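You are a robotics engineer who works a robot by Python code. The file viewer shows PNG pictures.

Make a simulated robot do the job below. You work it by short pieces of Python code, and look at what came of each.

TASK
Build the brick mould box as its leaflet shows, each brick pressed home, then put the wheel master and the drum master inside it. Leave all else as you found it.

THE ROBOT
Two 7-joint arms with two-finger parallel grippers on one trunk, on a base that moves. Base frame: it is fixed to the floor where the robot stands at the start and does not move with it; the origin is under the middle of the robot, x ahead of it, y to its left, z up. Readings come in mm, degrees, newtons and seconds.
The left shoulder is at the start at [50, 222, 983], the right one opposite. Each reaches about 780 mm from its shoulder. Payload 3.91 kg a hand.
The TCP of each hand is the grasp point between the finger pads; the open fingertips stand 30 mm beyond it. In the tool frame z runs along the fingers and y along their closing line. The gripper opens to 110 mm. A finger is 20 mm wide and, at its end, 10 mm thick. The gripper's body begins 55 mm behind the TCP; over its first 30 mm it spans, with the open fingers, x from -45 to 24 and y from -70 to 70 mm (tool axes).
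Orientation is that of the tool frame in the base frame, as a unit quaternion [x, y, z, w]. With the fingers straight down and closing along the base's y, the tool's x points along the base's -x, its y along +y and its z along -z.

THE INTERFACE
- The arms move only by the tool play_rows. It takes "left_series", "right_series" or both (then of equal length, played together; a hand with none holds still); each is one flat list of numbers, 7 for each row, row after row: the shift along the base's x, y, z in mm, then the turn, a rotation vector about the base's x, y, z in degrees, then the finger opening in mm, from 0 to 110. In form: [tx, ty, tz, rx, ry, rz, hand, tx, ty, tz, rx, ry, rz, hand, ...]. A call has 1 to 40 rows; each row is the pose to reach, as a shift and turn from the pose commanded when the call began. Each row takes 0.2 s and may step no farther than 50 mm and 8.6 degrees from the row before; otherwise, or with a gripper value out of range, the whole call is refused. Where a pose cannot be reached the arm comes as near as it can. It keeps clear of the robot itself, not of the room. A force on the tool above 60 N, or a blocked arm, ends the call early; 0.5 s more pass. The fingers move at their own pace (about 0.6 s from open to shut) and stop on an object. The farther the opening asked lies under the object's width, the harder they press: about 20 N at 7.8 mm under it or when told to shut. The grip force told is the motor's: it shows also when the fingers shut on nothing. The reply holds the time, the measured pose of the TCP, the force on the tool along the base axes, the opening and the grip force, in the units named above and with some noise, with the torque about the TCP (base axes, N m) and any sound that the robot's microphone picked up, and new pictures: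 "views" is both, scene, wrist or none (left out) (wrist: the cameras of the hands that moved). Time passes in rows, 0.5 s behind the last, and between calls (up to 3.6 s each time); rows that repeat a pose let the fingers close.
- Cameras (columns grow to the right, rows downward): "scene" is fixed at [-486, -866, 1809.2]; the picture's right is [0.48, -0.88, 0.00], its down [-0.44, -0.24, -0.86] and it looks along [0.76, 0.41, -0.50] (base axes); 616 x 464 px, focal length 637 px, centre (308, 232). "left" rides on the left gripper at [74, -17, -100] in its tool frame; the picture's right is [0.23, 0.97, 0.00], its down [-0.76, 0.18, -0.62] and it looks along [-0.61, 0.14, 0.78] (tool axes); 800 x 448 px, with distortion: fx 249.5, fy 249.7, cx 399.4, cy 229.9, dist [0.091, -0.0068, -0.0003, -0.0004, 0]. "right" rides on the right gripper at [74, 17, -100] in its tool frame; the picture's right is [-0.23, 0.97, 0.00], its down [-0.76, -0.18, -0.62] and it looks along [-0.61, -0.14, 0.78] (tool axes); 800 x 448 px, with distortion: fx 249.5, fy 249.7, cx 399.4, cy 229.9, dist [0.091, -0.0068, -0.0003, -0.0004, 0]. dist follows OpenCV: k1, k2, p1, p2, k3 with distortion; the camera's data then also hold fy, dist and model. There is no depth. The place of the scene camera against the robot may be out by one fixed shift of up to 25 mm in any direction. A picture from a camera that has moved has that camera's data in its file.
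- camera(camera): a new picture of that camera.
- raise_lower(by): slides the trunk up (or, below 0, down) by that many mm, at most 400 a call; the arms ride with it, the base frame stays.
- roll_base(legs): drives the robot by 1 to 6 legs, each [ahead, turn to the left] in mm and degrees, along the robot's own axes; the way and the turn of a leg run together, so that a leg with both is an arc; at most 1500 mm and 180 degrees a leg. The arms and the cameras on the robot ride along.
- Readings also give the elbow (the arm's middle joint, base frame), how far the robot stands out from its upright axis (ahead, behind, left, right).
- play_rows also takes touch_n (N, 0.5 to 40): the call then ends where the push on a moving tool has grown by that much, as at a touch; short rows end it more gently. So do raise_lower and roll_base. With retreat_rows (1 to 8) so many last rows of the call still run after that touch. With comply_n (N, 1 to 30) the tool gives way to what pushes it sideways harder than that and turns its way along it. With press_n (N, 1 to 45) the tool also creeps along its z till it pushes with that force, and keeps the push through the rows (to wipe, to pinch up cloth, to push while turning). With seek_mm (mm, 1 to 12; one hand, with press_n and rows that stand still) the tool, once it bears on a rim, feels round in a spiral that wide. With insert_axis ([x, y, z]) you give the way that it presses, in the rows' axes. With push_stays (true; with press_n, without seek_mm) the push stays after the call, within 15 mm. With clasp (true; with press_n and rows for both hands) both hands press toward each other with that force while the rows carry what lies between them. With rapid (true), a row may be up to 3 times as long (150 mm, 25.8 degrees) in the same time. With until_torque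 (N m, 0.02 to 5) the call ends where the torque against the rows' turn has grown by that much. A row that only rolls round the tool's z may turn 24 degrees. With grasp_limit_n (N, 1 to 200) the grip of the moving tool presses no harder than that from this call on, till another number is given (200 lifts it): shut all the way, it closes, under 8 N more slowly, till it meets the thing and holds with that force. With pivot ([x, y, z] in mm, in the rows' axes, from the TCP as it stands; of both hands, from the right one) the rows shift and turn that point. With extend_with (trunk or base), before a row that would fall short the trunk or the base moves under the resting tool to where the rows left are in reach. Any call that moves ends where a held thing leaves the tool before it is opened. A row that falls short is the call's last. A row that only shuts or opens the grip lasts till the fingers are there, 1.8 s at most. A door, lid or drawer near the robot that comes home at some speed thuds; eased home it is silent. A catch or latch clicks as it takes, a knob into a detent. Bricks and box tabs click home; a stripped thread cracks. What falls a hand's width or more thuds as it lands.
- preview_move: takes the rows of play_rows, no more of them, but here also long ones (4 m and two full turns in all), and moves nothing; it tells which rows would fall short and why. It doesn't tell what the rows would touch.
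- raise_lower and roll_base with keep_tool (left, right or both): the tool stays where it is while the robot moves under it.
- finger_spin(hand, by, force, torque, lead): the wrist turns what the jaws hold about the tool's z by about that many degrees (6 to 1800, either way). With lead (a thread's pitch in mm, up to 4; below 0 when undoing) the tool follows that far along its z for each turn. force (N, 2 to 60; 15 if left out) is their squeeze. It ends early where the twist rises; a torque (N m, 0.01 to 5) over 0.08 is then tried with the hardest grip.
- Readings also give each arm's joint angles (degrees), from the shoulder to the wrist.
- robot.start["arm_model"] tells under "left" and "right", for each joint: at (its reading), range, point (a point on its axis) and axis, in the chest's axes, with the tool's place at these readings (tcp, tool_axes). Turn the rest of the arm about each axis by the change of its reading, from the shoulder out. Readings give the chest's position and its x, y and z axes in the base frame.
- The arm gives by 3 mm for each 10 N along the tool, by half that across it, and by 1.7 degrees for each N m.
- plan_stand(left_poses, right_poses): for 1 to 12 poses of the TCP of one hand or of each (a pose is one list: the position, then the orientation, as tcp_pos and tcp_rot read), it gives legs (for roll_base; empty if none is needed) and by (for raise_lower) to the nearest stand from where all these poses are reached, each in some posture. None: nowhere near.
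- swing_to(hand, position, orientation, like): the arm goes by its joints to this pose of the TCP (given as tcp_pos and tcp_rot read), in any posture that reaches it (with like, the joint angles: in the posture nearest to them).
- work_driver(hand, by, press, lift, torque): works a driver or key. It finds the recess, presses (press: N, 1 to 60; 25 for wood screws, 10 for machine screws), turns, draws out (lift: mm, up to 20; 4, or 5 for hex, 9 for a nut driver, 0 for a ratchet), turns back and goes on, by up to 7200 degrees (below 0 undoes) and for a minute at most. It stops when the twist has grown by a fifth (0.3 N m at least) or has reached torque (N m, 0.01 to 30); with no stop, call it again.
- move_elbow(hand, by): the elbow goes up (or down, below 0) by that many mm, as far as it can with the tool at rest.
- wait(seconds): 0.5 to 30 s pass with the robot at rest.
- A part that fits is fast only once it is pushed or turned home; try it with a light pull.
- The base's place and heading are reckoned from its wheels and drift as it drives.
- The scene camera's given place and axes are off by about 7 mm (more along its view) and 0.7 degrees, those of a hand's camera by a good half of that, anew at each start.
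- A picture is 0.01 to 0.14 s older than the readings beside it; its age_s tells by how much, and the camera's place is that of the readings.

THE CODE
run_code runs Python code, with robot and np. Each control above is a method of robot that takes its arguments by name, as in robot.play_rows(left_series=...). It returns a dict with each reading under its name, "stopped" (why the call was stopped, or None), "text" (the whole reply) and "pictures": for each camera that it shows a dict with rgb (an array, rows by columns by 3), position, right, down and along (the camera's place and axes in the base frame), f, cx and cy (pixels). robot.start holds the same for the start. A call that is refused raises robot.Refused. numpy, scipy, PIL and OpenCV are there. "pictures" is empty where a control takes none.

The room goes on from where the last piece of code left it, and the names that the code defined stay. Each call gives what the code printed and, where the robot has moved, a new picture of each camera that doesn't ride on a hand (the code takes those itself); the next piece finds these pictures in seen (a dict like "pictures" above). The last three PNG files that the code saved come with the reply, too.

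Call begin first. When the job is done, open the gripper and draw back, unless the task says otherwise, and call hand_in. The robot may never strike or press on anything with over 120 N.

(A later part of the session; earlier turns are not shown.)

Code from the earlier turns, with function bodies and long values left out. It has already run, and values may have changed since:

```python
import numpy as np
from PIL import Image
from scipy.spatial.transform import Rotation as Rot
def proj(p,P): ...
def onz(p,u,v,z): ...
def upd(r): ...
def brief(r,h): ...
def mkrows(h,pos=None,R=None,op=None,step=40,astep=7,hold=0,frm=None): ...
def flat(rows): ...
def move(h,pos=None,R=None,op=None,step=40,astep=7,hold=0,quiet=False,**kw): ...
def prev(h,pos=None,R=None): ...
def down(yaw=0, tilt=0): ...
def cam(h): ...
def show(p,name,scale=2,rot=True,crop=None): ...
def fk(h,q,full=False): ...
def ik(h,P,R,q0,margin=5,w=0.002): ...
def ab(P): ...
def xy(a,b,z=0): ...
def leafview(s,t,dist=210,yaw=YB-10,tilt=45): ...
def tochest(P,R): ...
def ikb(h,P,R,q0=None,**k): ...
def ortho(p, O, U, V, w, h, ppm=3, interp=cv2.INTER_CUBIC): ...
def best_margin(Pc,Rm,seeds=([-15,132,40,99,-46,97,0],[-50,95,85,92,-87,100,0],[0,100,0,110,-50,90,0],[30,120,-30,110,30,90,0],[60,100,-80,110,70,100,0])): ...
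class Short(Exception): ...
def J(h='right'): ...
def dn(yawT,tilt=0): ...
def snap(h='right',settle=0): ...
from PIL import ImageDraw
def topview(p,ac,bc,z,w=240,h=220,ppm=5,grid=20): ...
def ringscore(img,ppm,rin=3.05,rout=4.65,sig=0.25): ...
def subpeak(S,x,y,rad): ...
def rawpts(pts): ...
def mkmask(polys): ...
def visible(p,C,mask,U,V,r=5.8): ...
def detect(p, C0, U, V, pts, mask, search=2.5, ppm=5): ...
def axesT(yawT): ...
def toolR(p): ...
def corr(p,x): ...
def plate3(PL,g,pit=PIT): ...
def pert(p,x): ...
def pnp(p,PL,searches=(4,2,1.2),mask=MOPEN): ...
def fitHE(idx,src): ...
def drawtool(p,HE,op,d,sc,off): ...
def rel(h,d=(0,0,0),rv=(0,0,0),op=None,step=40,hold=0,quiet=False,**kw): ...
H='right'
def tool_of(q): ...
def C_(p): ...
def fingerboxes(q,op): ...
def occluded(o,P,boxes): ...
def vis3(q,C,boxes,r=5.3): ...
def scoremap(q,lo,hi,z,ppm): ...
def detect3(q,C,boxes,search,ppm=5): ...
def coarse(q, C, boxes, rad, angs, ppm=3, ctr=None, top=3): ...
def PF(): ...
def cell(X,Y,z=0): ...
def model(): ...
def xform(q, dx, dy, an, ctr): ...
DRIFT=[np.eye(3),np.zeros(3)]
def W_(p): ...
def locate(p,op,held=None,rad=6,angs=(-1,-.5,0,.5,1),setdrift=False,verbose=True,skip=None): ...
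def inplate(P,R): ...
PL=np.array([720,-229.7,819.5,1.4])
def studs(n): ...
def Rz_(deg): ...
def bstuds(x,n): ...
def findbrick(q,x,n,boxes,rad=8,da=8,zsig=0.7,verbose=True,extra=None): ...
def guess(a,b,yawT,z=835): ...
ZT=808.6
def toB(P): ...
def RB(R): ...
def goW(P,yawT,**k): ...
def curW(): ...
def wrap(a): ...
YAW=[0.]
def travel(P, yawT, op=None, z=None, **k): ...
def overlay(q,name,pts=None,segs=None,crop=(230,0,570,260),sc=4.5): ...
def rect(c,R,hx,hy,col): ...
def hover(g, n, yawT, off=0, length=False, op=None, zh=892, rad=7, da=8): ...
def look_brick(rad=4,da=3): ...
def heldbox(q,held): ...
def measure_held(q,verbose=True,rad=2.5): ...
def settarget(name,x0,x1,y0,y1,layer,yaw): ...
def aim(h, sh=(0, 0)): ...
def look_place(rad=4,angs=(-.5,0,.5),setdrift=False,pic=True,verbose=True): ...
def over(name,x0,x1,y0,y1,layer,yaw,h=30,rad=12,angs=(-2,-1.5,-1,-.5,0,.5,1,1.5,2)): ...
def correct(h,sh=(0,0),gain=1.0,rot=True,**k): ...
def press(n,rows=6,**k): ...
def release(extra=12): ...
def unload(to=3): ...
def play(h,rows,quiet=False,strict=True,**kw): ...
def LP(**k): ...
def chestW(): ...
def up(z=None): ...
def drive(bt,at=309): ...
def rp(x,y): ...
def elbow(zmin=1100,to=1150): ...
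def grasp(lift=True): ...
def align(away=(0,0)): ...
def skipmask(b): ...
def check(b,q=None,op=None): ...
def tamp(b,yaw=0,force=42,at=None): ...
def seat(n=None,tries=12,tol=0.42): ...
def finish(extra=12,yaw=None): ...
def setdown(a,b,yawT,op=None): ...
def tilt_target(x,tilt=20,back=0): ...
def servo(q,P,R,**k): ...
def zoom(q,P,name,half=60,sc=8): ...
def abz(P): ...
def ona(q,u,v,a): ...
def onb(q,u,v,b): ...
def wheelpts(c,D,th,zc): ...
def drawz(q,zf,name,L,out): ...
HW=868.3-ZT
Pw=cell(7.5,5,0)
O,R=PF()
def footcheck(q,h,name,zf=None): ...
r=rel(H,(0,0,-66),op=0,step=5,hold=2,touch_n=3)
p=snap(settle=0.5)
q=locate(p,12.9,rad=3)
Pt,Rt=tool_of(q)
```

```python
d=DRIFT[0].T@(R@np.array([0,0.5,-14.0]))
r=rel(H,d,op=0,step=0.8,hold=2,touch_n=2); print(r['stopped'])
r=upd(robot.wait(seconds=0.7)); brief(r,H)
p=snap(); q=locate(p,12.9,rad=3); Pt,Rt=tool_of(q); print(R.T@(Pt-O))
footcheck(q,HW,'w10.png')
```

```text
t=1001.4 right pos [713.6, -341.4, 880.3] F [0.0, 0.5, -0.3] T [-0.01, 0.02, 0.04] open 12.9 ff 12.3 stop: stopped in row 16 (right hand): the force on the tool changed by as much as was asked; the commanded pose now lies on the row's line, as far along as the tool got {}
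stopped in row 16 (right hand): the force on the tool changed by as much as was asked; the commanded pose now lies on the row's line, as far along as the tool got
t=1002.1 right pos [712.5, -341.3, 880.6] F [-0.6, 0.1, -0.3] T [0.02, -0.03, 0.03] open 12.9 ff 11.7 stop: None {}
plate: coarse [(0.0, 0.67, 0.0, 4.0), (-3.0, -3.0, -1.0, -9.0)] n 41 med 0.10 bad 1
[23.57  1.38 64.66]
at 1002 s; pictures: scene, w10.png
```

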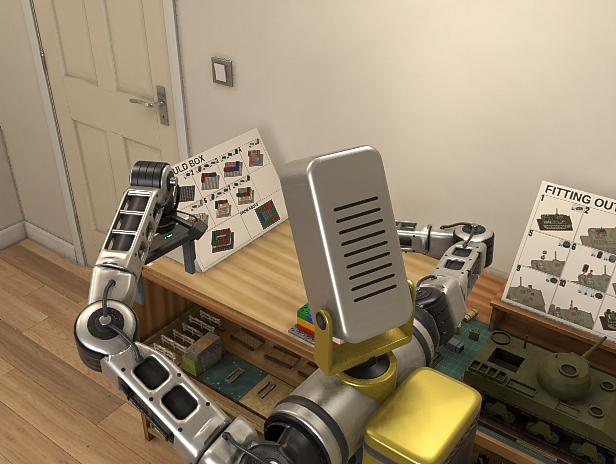

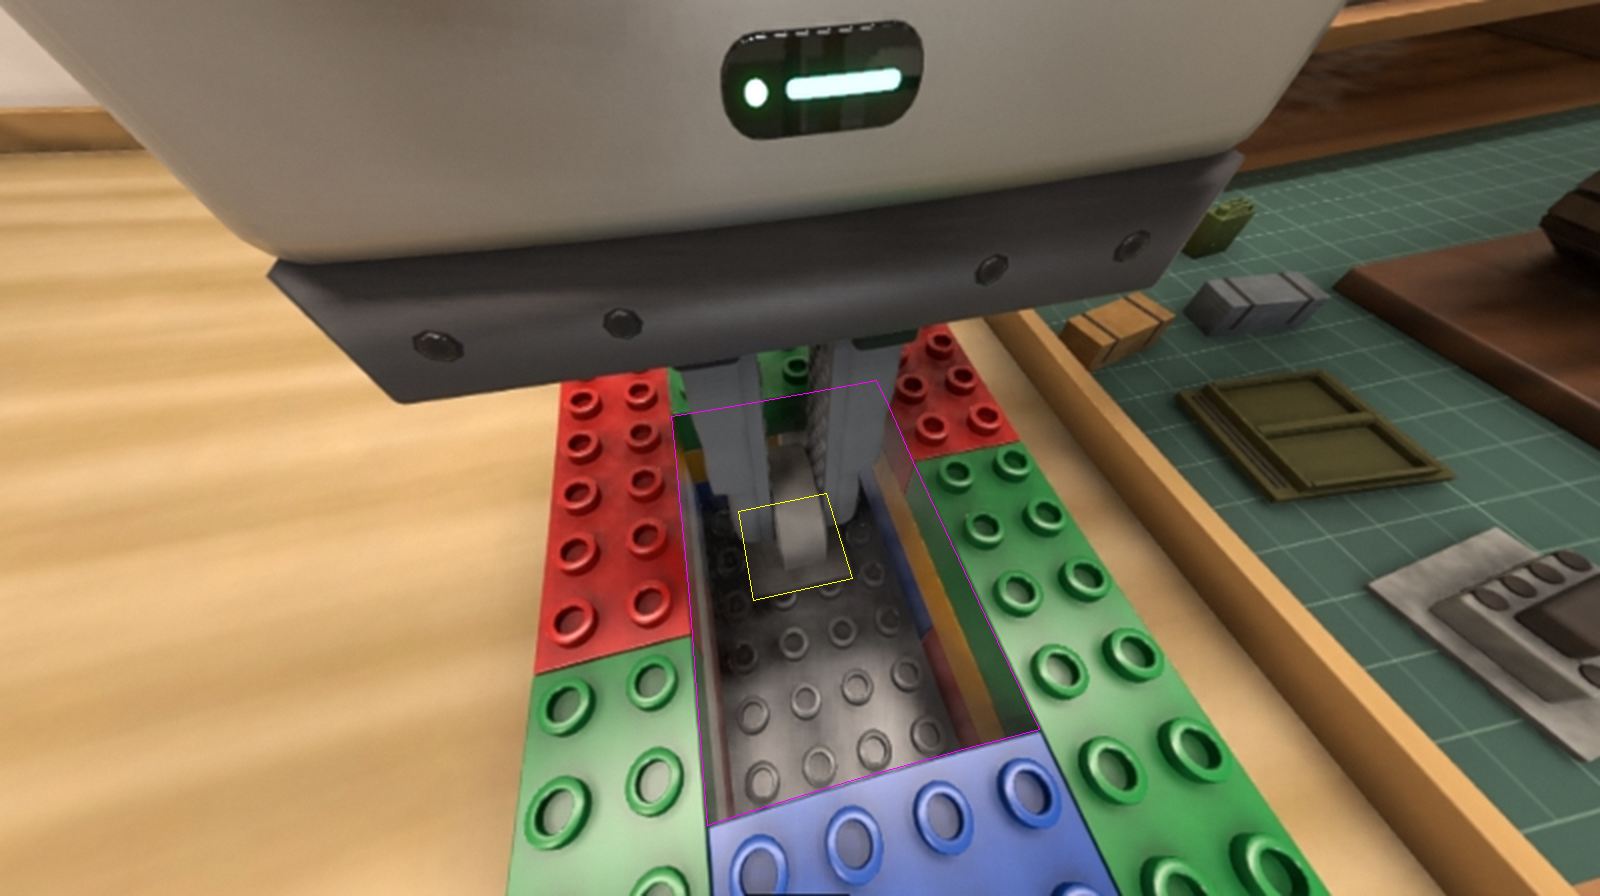

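```python
r=rel(H,(0,0,0),op=21,hold=3)
r=rel(H,(0,0,30),op=21,step=4,touch_n=4); print(r['stopped'])
r=rel(H,(0,0,50),op=21,step=15,hold=1)
p=snap(settle=0.5); q=locate(p,21,rad=4,setdrift=True); show(q,'w11.png'); qw11=q
```

```text
t=1003.0 right pos [712.4, -341.2, 880.6] F [-0.3, -0.4, 0.2] T [0.05, 0.02, -0.02] open 21.0 ff 0.1 stop: None {}
t=1005.0 right pos [713.4, -342.6, 910.6] F [0.0, 0.0, 0.0] T [0.01, -0.05, 0.0] open 21.0 ff 0.0 stop: None {}
None
t=1006.2 right pos [714.7, -342.8, 960.0] F [-0.2, 0.0, -0.2] T [-0.03, 0.01, 0.01] open 21.0 ff 0.0 stop: None {}
plate: coarse [(-0.33, 0.33, 0.0, 2.89), (-4.0, -4.0, -1.0, -9.0)] n 55 med 0.09 bad 6
drift [-7.71 14.48  0.1 ] 3.7
at 1007 s; pictures: scene, w11.png
```

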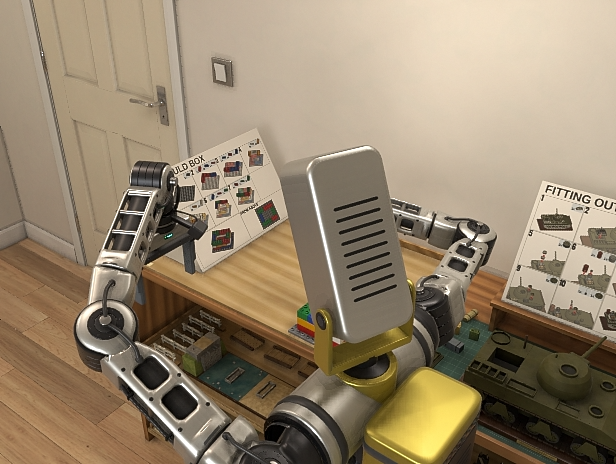

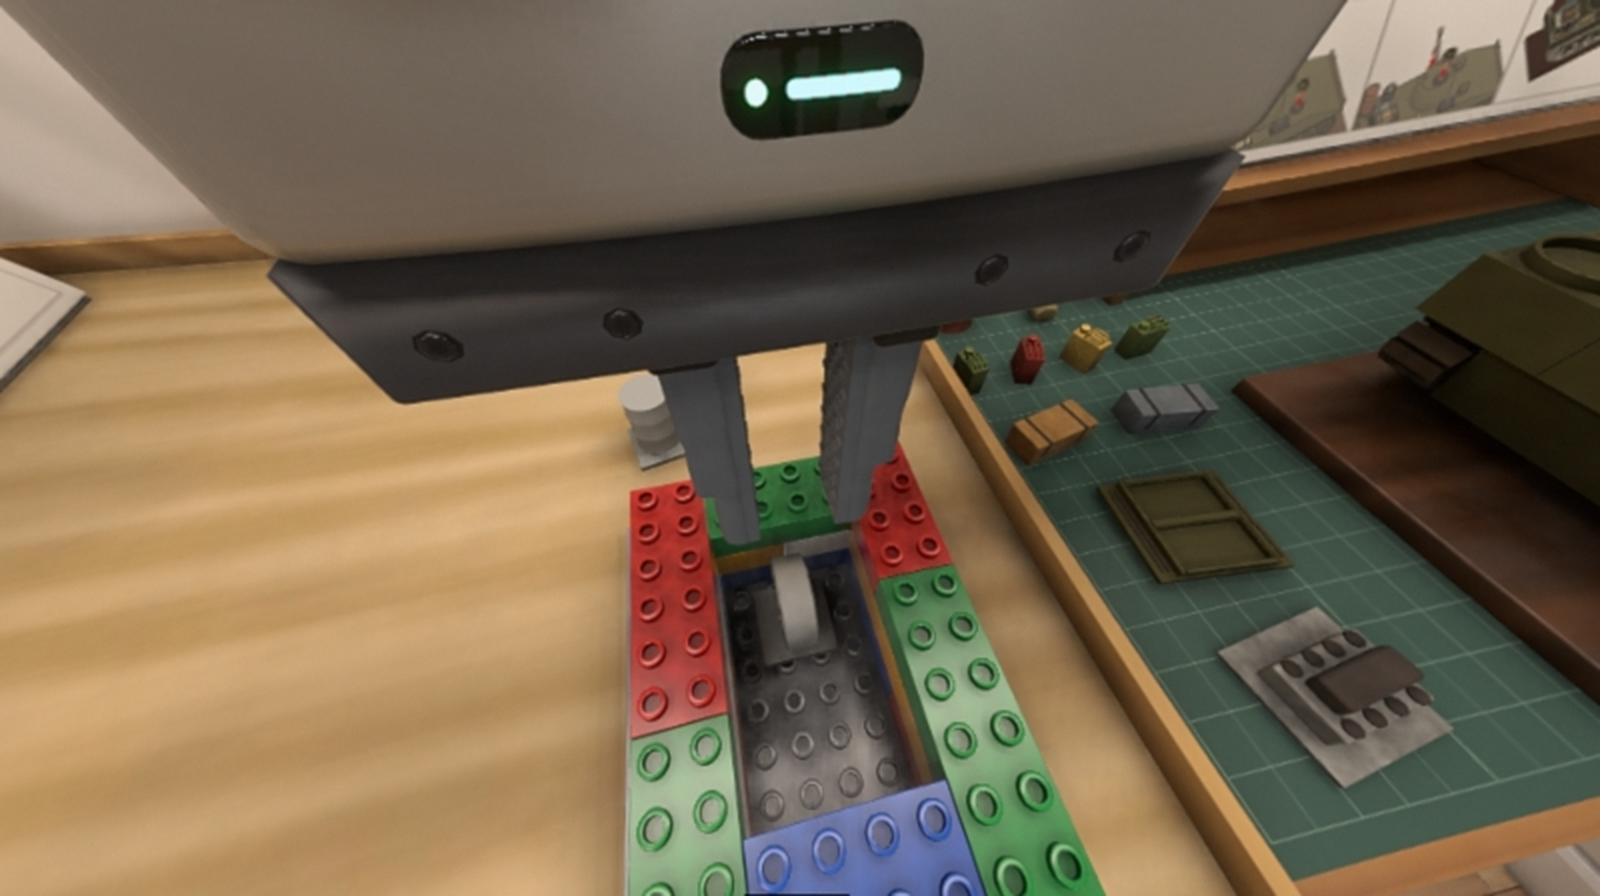

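```python
DR=np.array([874.2,-166.2]); yd=13.4
travel(xy(DR[0],DR[1],925),yd,op=50)
p=snap(settle=0.5); q=W_(p); print(abz(tool_of(q)[0])); qd1=q
def drumpts(c,yaw,z0=ZT):
    t=np.linspace(0,2*np.pi,60); L=[np.array([xy(c[0]+14*np.cos(u),c[1]+14*np.sin(u),z0+47.4) for u in t])]
    cs,sn=np.cos(np.radians(yaw)),np.sin(np.radians(yaw))
    L.append(np.array([xy(c[0]+17*(i*cs-j*sn),c[1]+17*(i*sn+j*cs),z0+3) for i,j in[(-1,-1),(1,-1),(1,1),(-1,1),(-1,-1)]])); return L
z4=zoom(q,xy(DR[0],DR[1],835),'z4.png'); drawz(q,z4,'z4.png',drumpts(DR,yd),'o4.png'); show(q,'d1.png')
```

```text
t=1008.7 right pos [855.5, -308.6, 925.3] F [0.5, 0.3, -0.1] T [-0.03, 0.01, -0.02] open 50.3 ff 0.1 stop: None {}
J [71.5, 73.6, -62.5, 65.7, -98.9, 96.5, -111.9] elbow [ 807.44 -466.9 ] 1085.0 chest [ 299.49 -592.95] 1107.2
[ 876.9 -167.5  925.7]
at 1009 s; pictures: scene, z4.png, o4.png, d1.png
```

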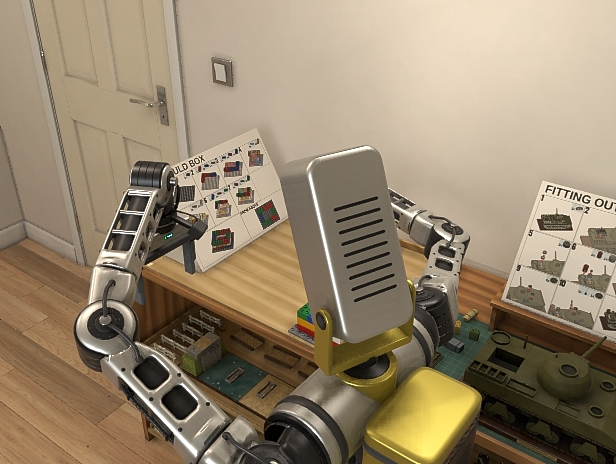

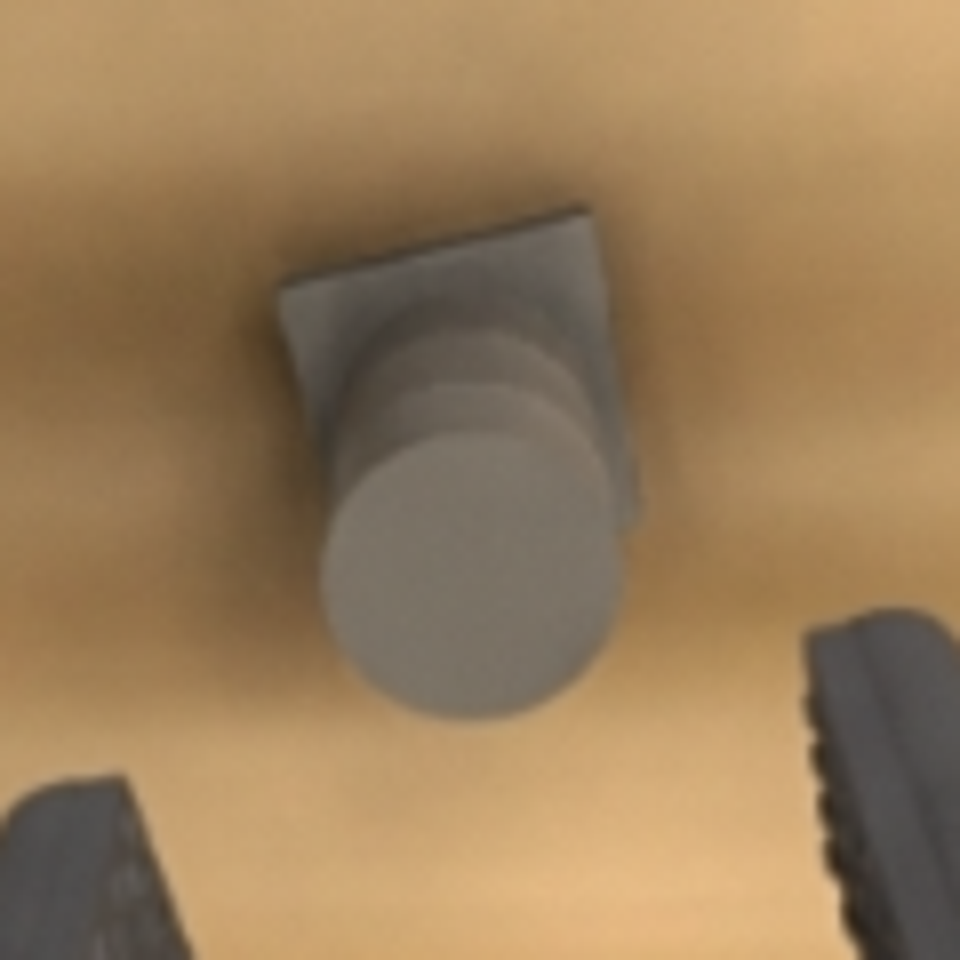

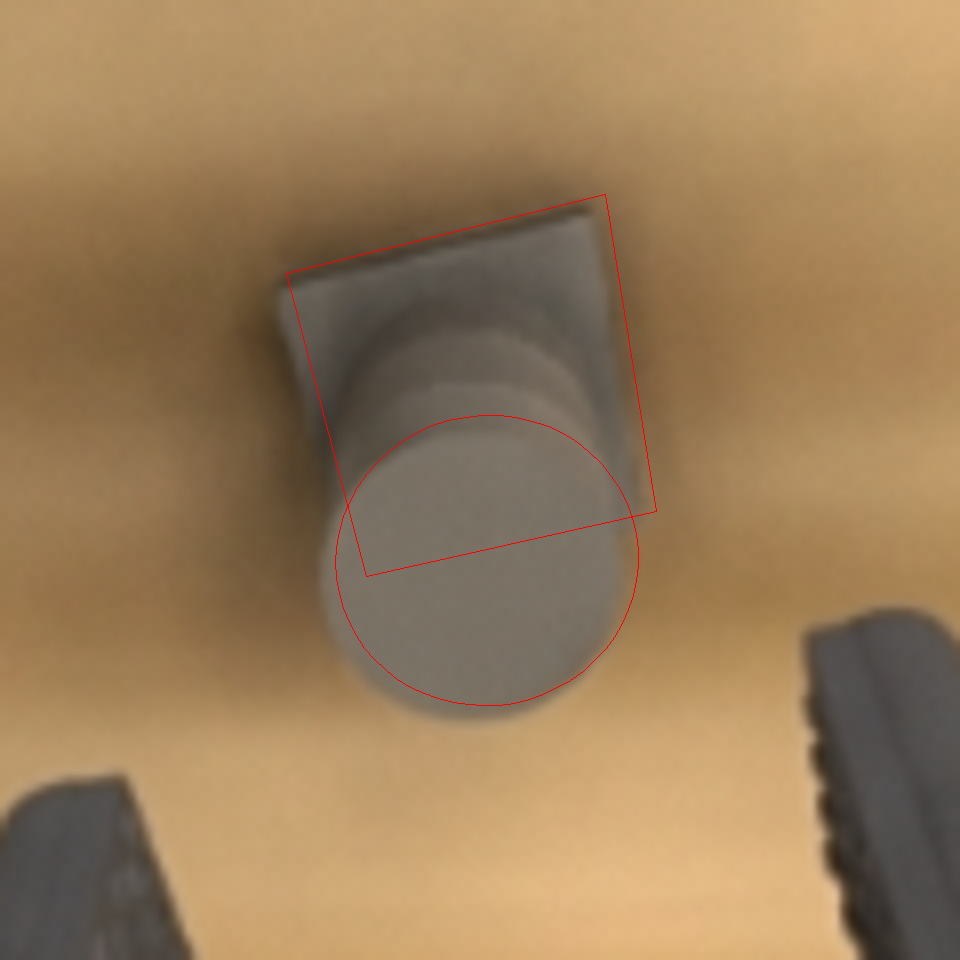

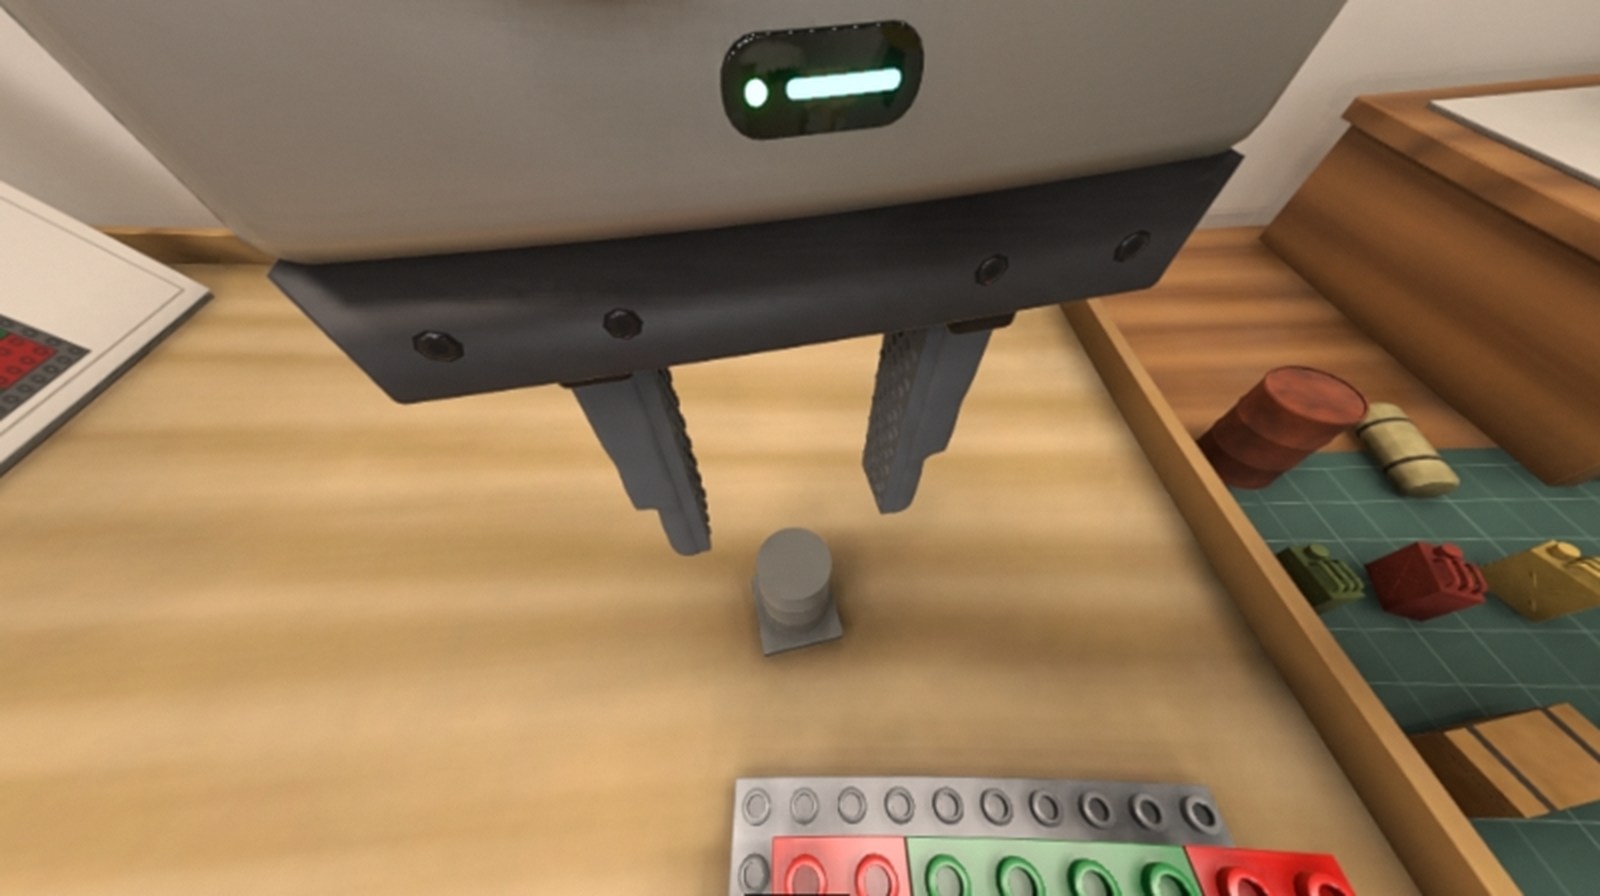

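```python
c=onz(qd1,*z4(472,575),856); DR=ab(c)[:2]; print(DR)
servo(qd1,xy(DR[0],DR[1],900),dn(yd),op=44,step=10,hold=2)
q=W_(snap(settle=0.5)); print(abz(tool_of(q)[0]))
servo(q,xy(DR[0],DR[1],875),dn(yd),op=44,step=4,hold=2,touch_n=4)
q=W_(snap(settle=0.5)); print(abz(tool_of(q)[0])); qd2=q
z5=zoom(q,xy(DR[0],DR[1],845),'z5.png'); drawz(q,z5,'z5.png',drumpts(DR,yd),'o5.png'); show(q,'d2.png')
```

```text
[ 874.89 -167.58]
servo [ -1.98   0.33 -25.71] [-0.11  0.19 -0.06]
t=1010.3 right pos [853.7, -309.1, 899.6] F [0.7, 0.2, -0.8] T [-0.03, 0.01, 0.02] open 43.9 ff 0.1 stop: None {}
[ 874.9 -166.5  899.2]
servo [ -0.19  -1.11 -24.23] [-0.09  0.22  0.  ]
t=1012.8 right pos [853.9, -309.8, 875.9] F [0.6, 0.0, 0.3] T [-0.03, -0.02, -0.03] open 43.9 ff 0.1 stop: None {}
[ 875.2 -169.1  875.4]
at 1013 s; pictures: scene, z5.png, o5.png, d2.png
```

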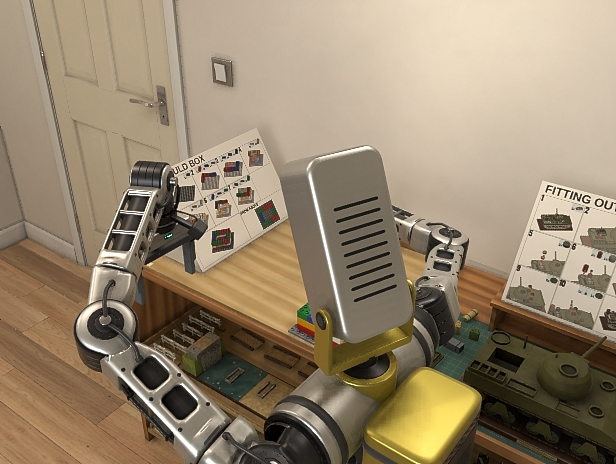

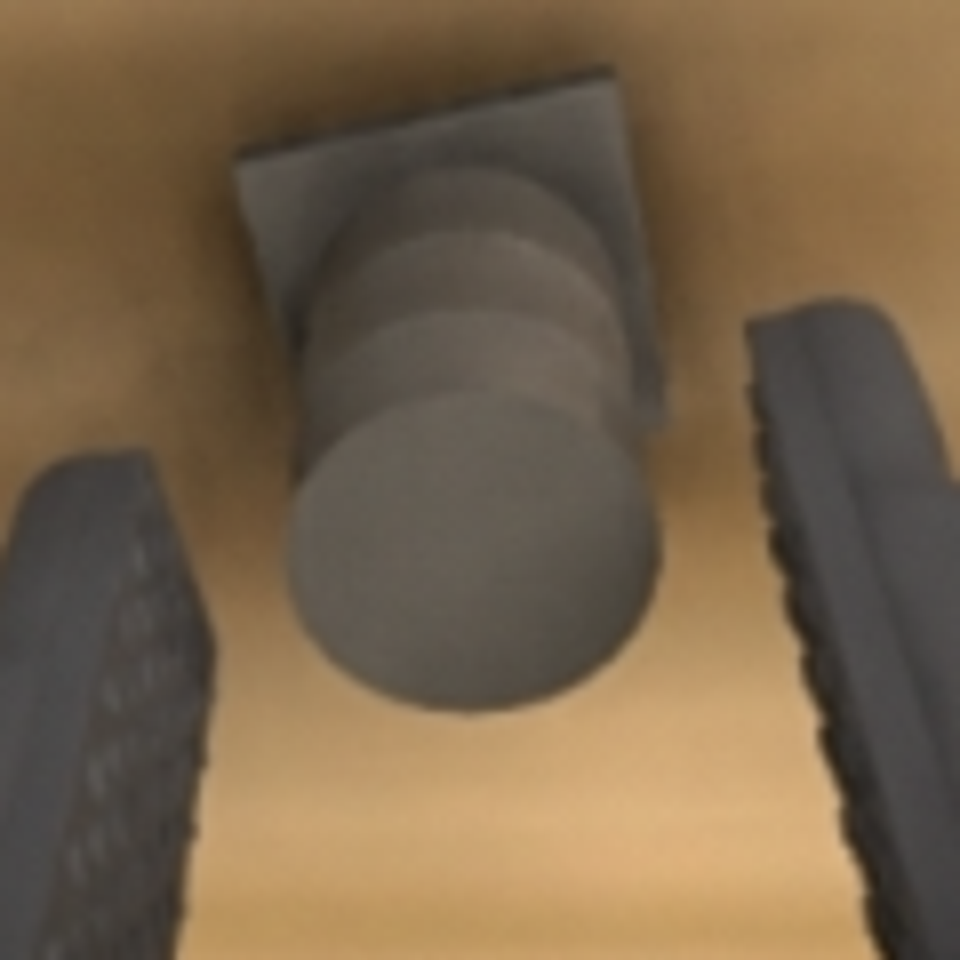

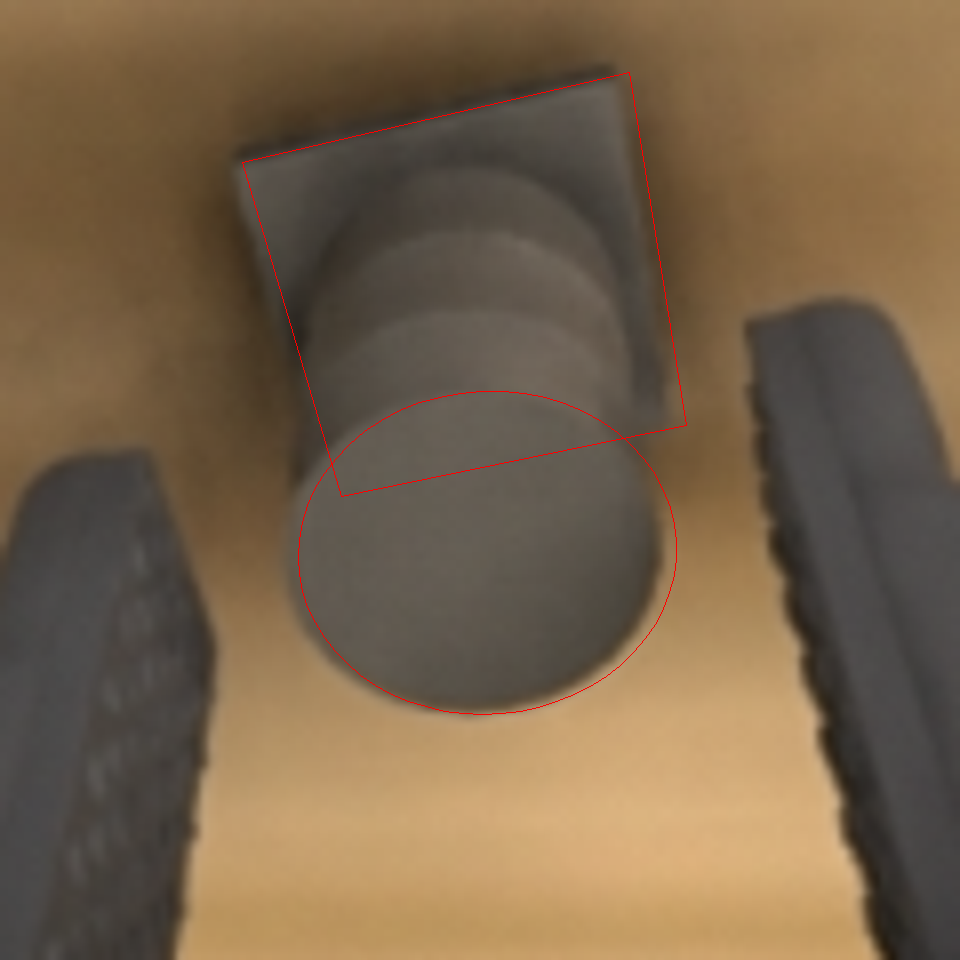

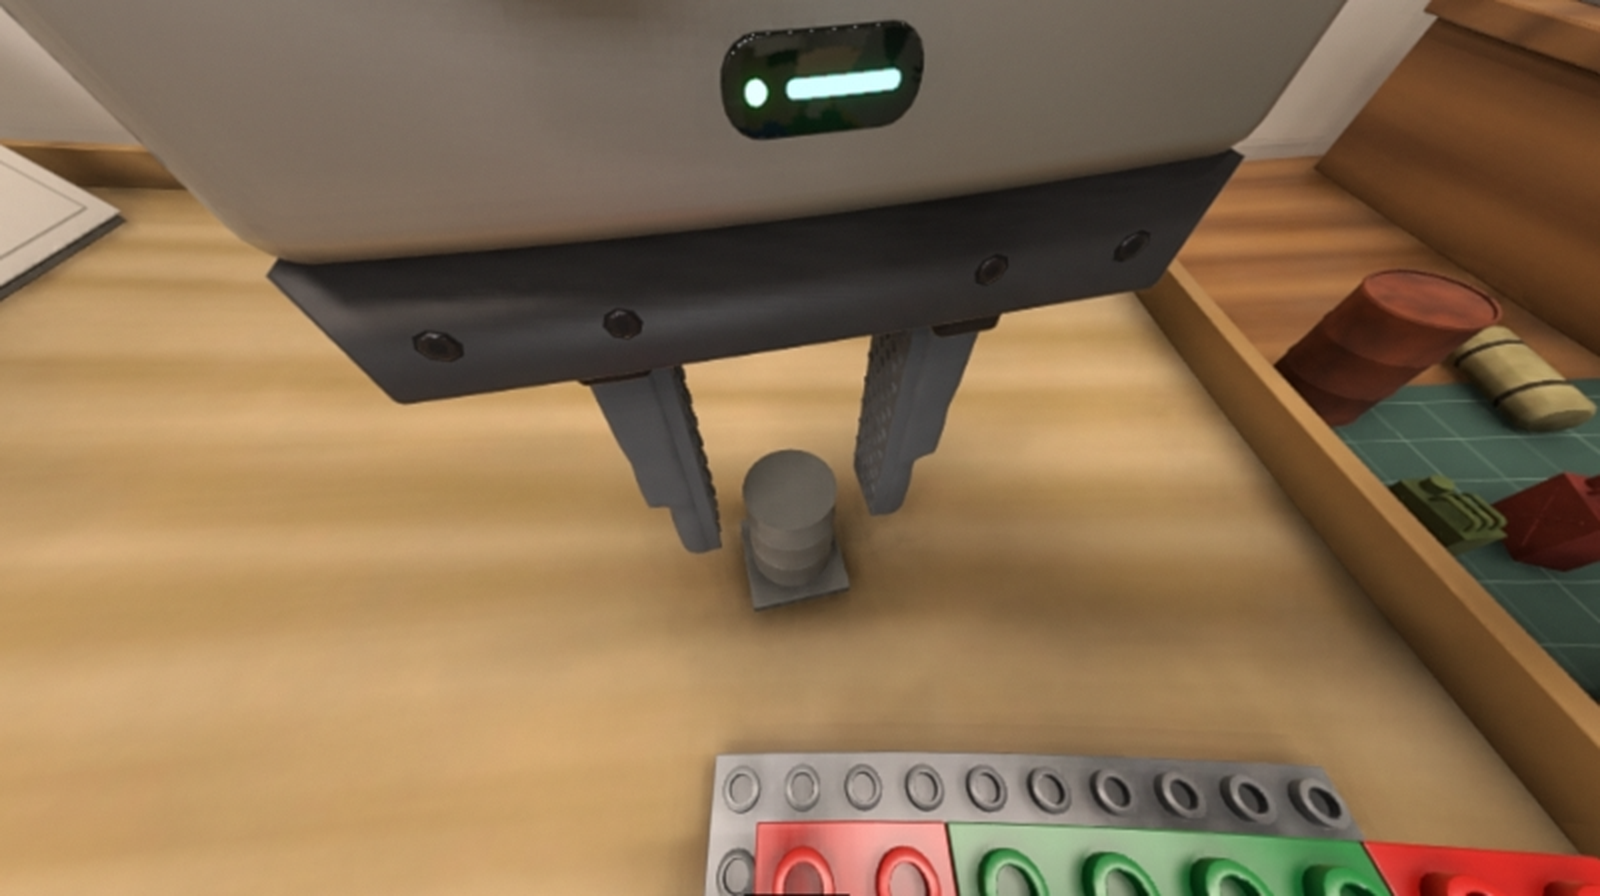

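```python
c=onz(qd2,*z5(474,552),856); Pt,Rt=tool_of(qd2); print(Rt.T@(c-Pt))
r=rel(H,(0,0,0),op=0,hold=4,grasp_limit_n=15)
qg=W_(snap(settle=0.5)); print(abz(tool_of(qg)[0])); HD=tool_of(qg)[0][2]-ZT
r=rel(H,(0,0,25),op=0,step=6,hold=1)
q=W_(snap(settle=0.5)); print(abz(tool_of(q)[0]),HD); footcheck(q,HD,'d3.png')
a=np.hstack([x['rgb'][::-1,::-1][190:330,330:470] for x in(qg,q)])
Image.fromarray(a).resize((a.shape[1]*5,a.shape[0]*5),Image.BICUBIC).save('cmp.png')
```

```text
[ 1.08  0.73 19.38]
t=1015.1 right pos [852.3, -308.7, 874.8] F [-0.4, -1.3, 0.0] T [0.0, 0.0, 0.0] open 27.2 ff 12.9 stop: None {}
[ 874.6 -167.8  875.1]
t=1017.1 right pos [854.9, -309.5, 900.6] F [-0.3, 0.1, -0.8] T [0.03, -0.02, 0.06] open 27.2 ff 13.9 stop: None {}
[ 874.2 -167.7  900.6] 66.45162235278792
at 1018 s; pictures: scene, d3.png, cmp.png
```

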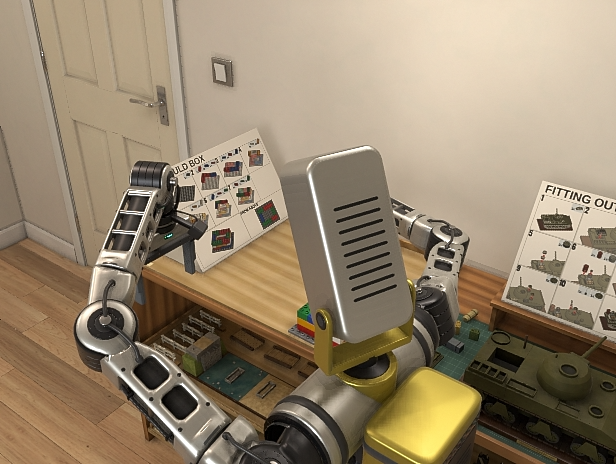

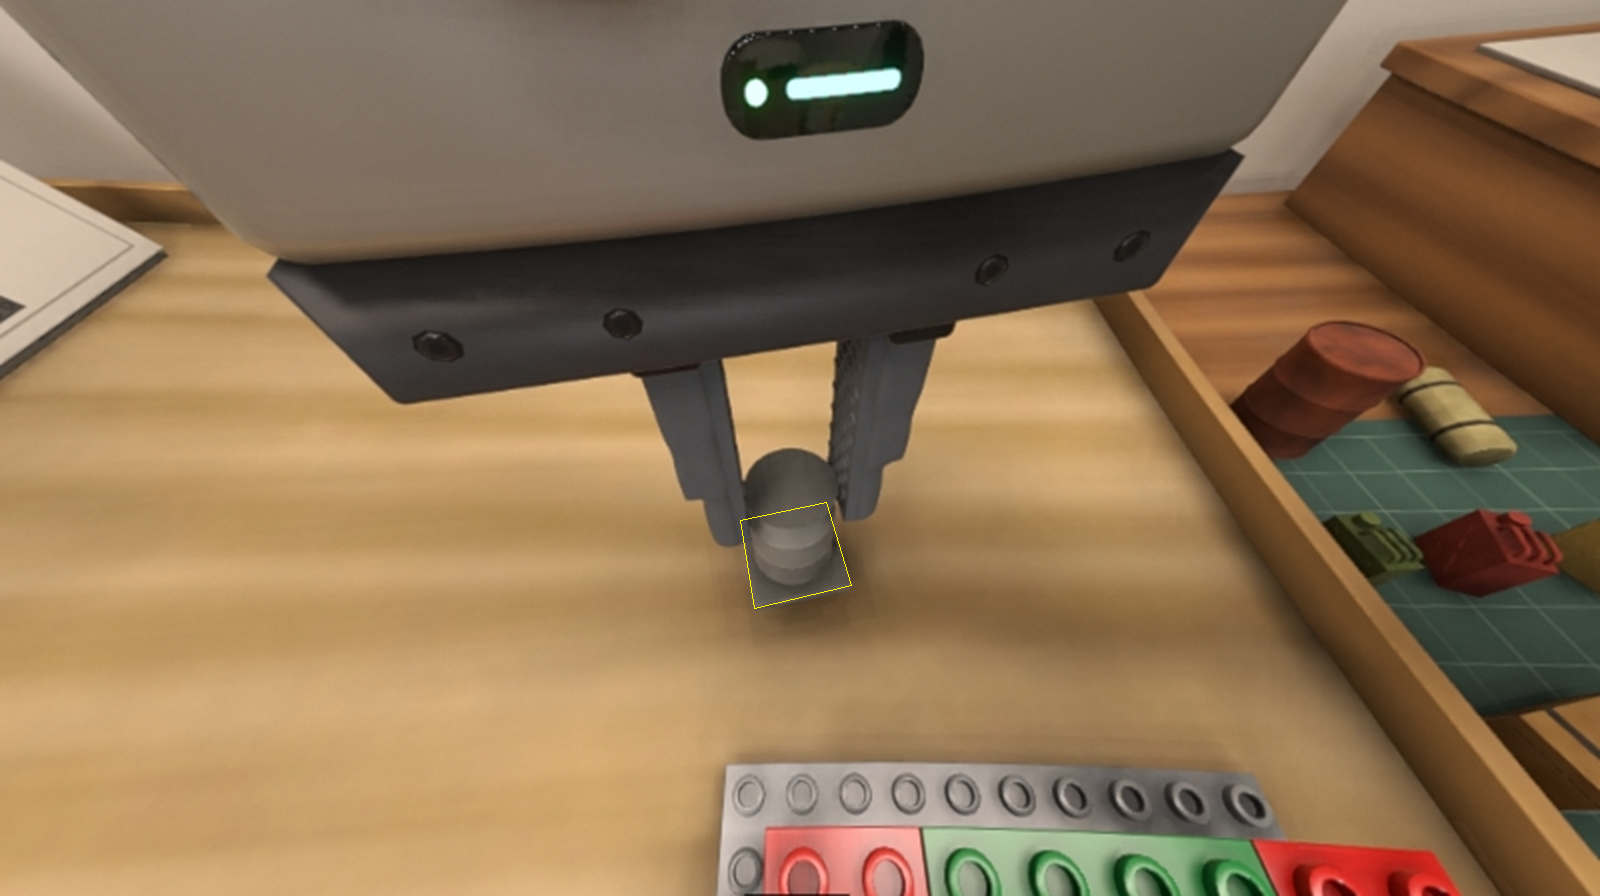

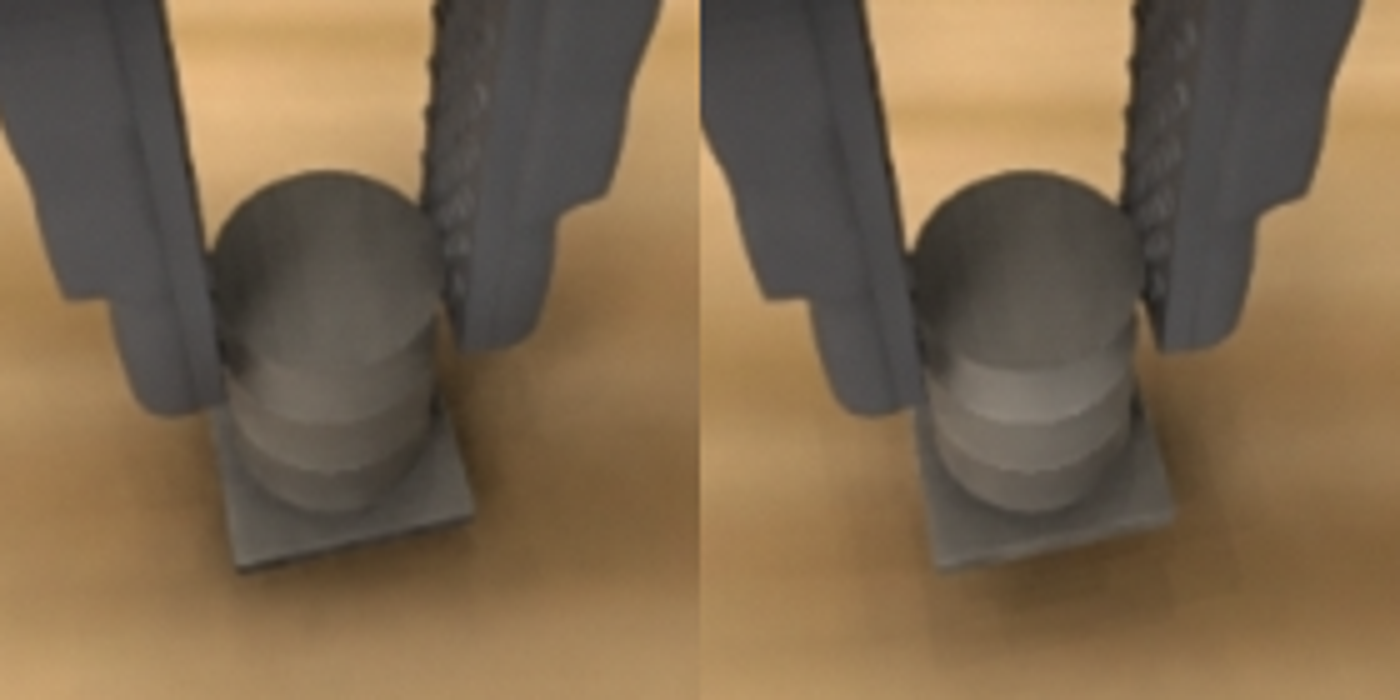

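```python
Pd=cell(4.55,5,0); Pd[2]=965
rel(H,(0,0,65),op=0,step=15)
goW(Pd,PL[3],op=0,step=20,hold=2); YAW[0]=PL[3]; J()
p=snap(settle=0.5); q=locate(p,27.2,rad=4,setdrift=True); Pt,Rt=tool_of(q); print(R.T@(Pt-O), (Rot.from_matrix(Rt)*dn(PL[3]).inv()).as_rotvec(degrees=True)); qd4=q
footcheck(q,HD,'d4.png')
```

```text
t=1019.1 right pos [853.8, -311.3, 966.8] F [0.4, -0.8, -0.5] T [0.0, -0.03, 0.01] open 27.2 ff 14.2 stop: None {}
t=1021.5 right pos [664.7, -333.3, 963.4] F [0.2, 0.6, -0.2] T [0.02, -0.01, 0.0] open 27.2 ff 13.5 stop: None {}
J [68.6, 80.5, -58.4, 111.7, -89.6, 100.9, -60.0] elbow [ 815.16 -498.03] 1096.8 chest [ 300.4  -592.93] 1112.2
plate: coarse [(0.33, 0.0, 0.0, 2.75), (-4.0, -4.0, -1.0, -9.0)] n 53 med 0.09 bad 2
drift [-8.53 11.23 -0.72] 3.94
[-25.22   0.7  147.83] [ 0.25 -0.21  0.19]
at 1022 s; pictures: scene, d4.png
```

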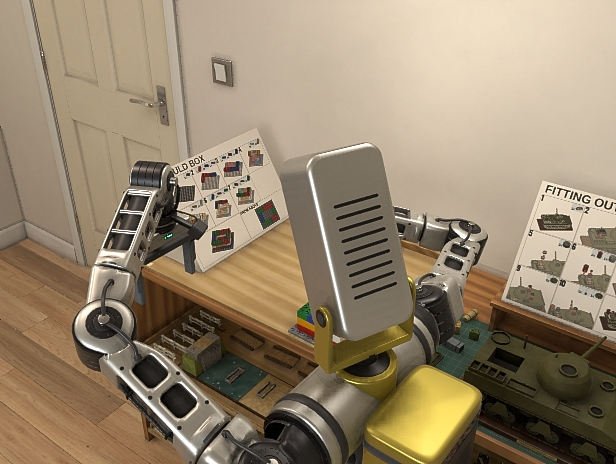

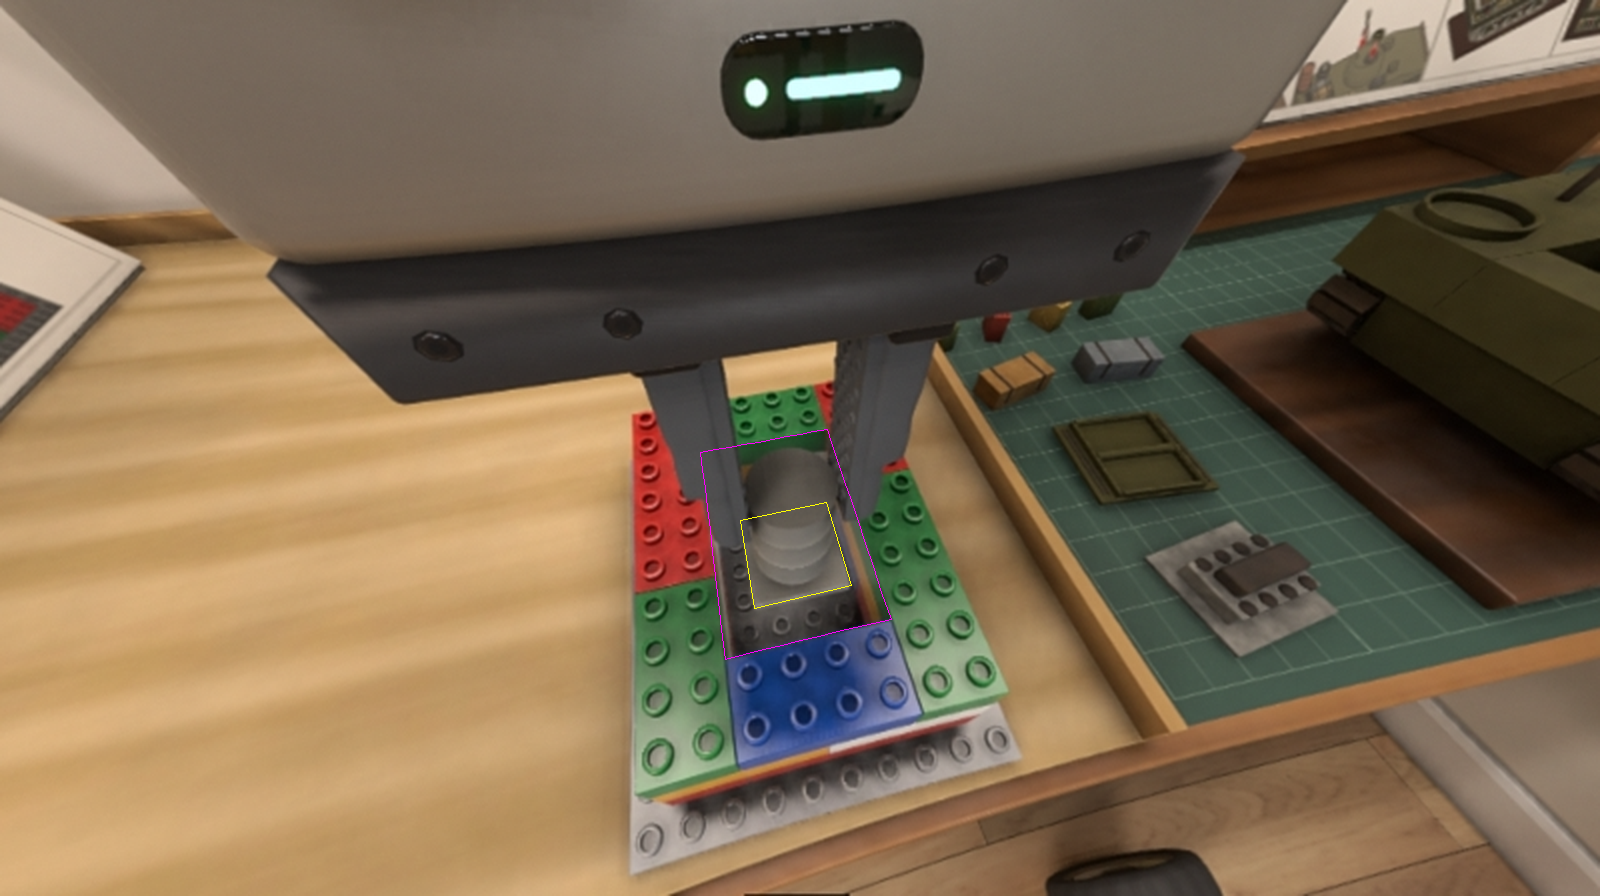

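```python
servo(qd4,O+R@np.array([-22.5,0,147.5]),dn(PL[3]),op=0,hold=1)
r=rel(H,(0,0,-64),op=0,step=5,hold=2,touch_n=3); print(r['stopped'])
p=snap(settle=0.5); q=locate(p,27.2,rad=3); Pt,Rt=tool_of(q); print(R.T@(Pt-O), (Rot.from_matrix(Rt)*dn(PL[3]).inv()).as_rotvec(degrees=True)); qd5=q
footcheck(q,HD,'d5.png')
```

```text
servo [ 2.55 -1.18 -0.33] [-0.23  0.23 -0.19]
t=1022.6 right pos [668.3, -335.4, 963.8] F [0.2, 0.1, -0.1] T [-0.02, -0.02, 0.0] open 27.2 ff 14.1 stop: None {}
t=1025.8 right pos [669.3, -334.5, 899.4] F [-0.3, -0.9, 0.2] T [-0.02, -0.01, 0.02] open 27.2 ff 13.9 stop: None {}
None
plate: coarse [(0.0, -0.33, 0.0, 3.79), (-3.0, -3.0, -1.0, -9.0)] n 36 med 0.08 bad 0
[-20.45  -0.01  83.89] [-0.01  0.24 -0.31]
at 1026 s; pictures: scene, d5.png
```

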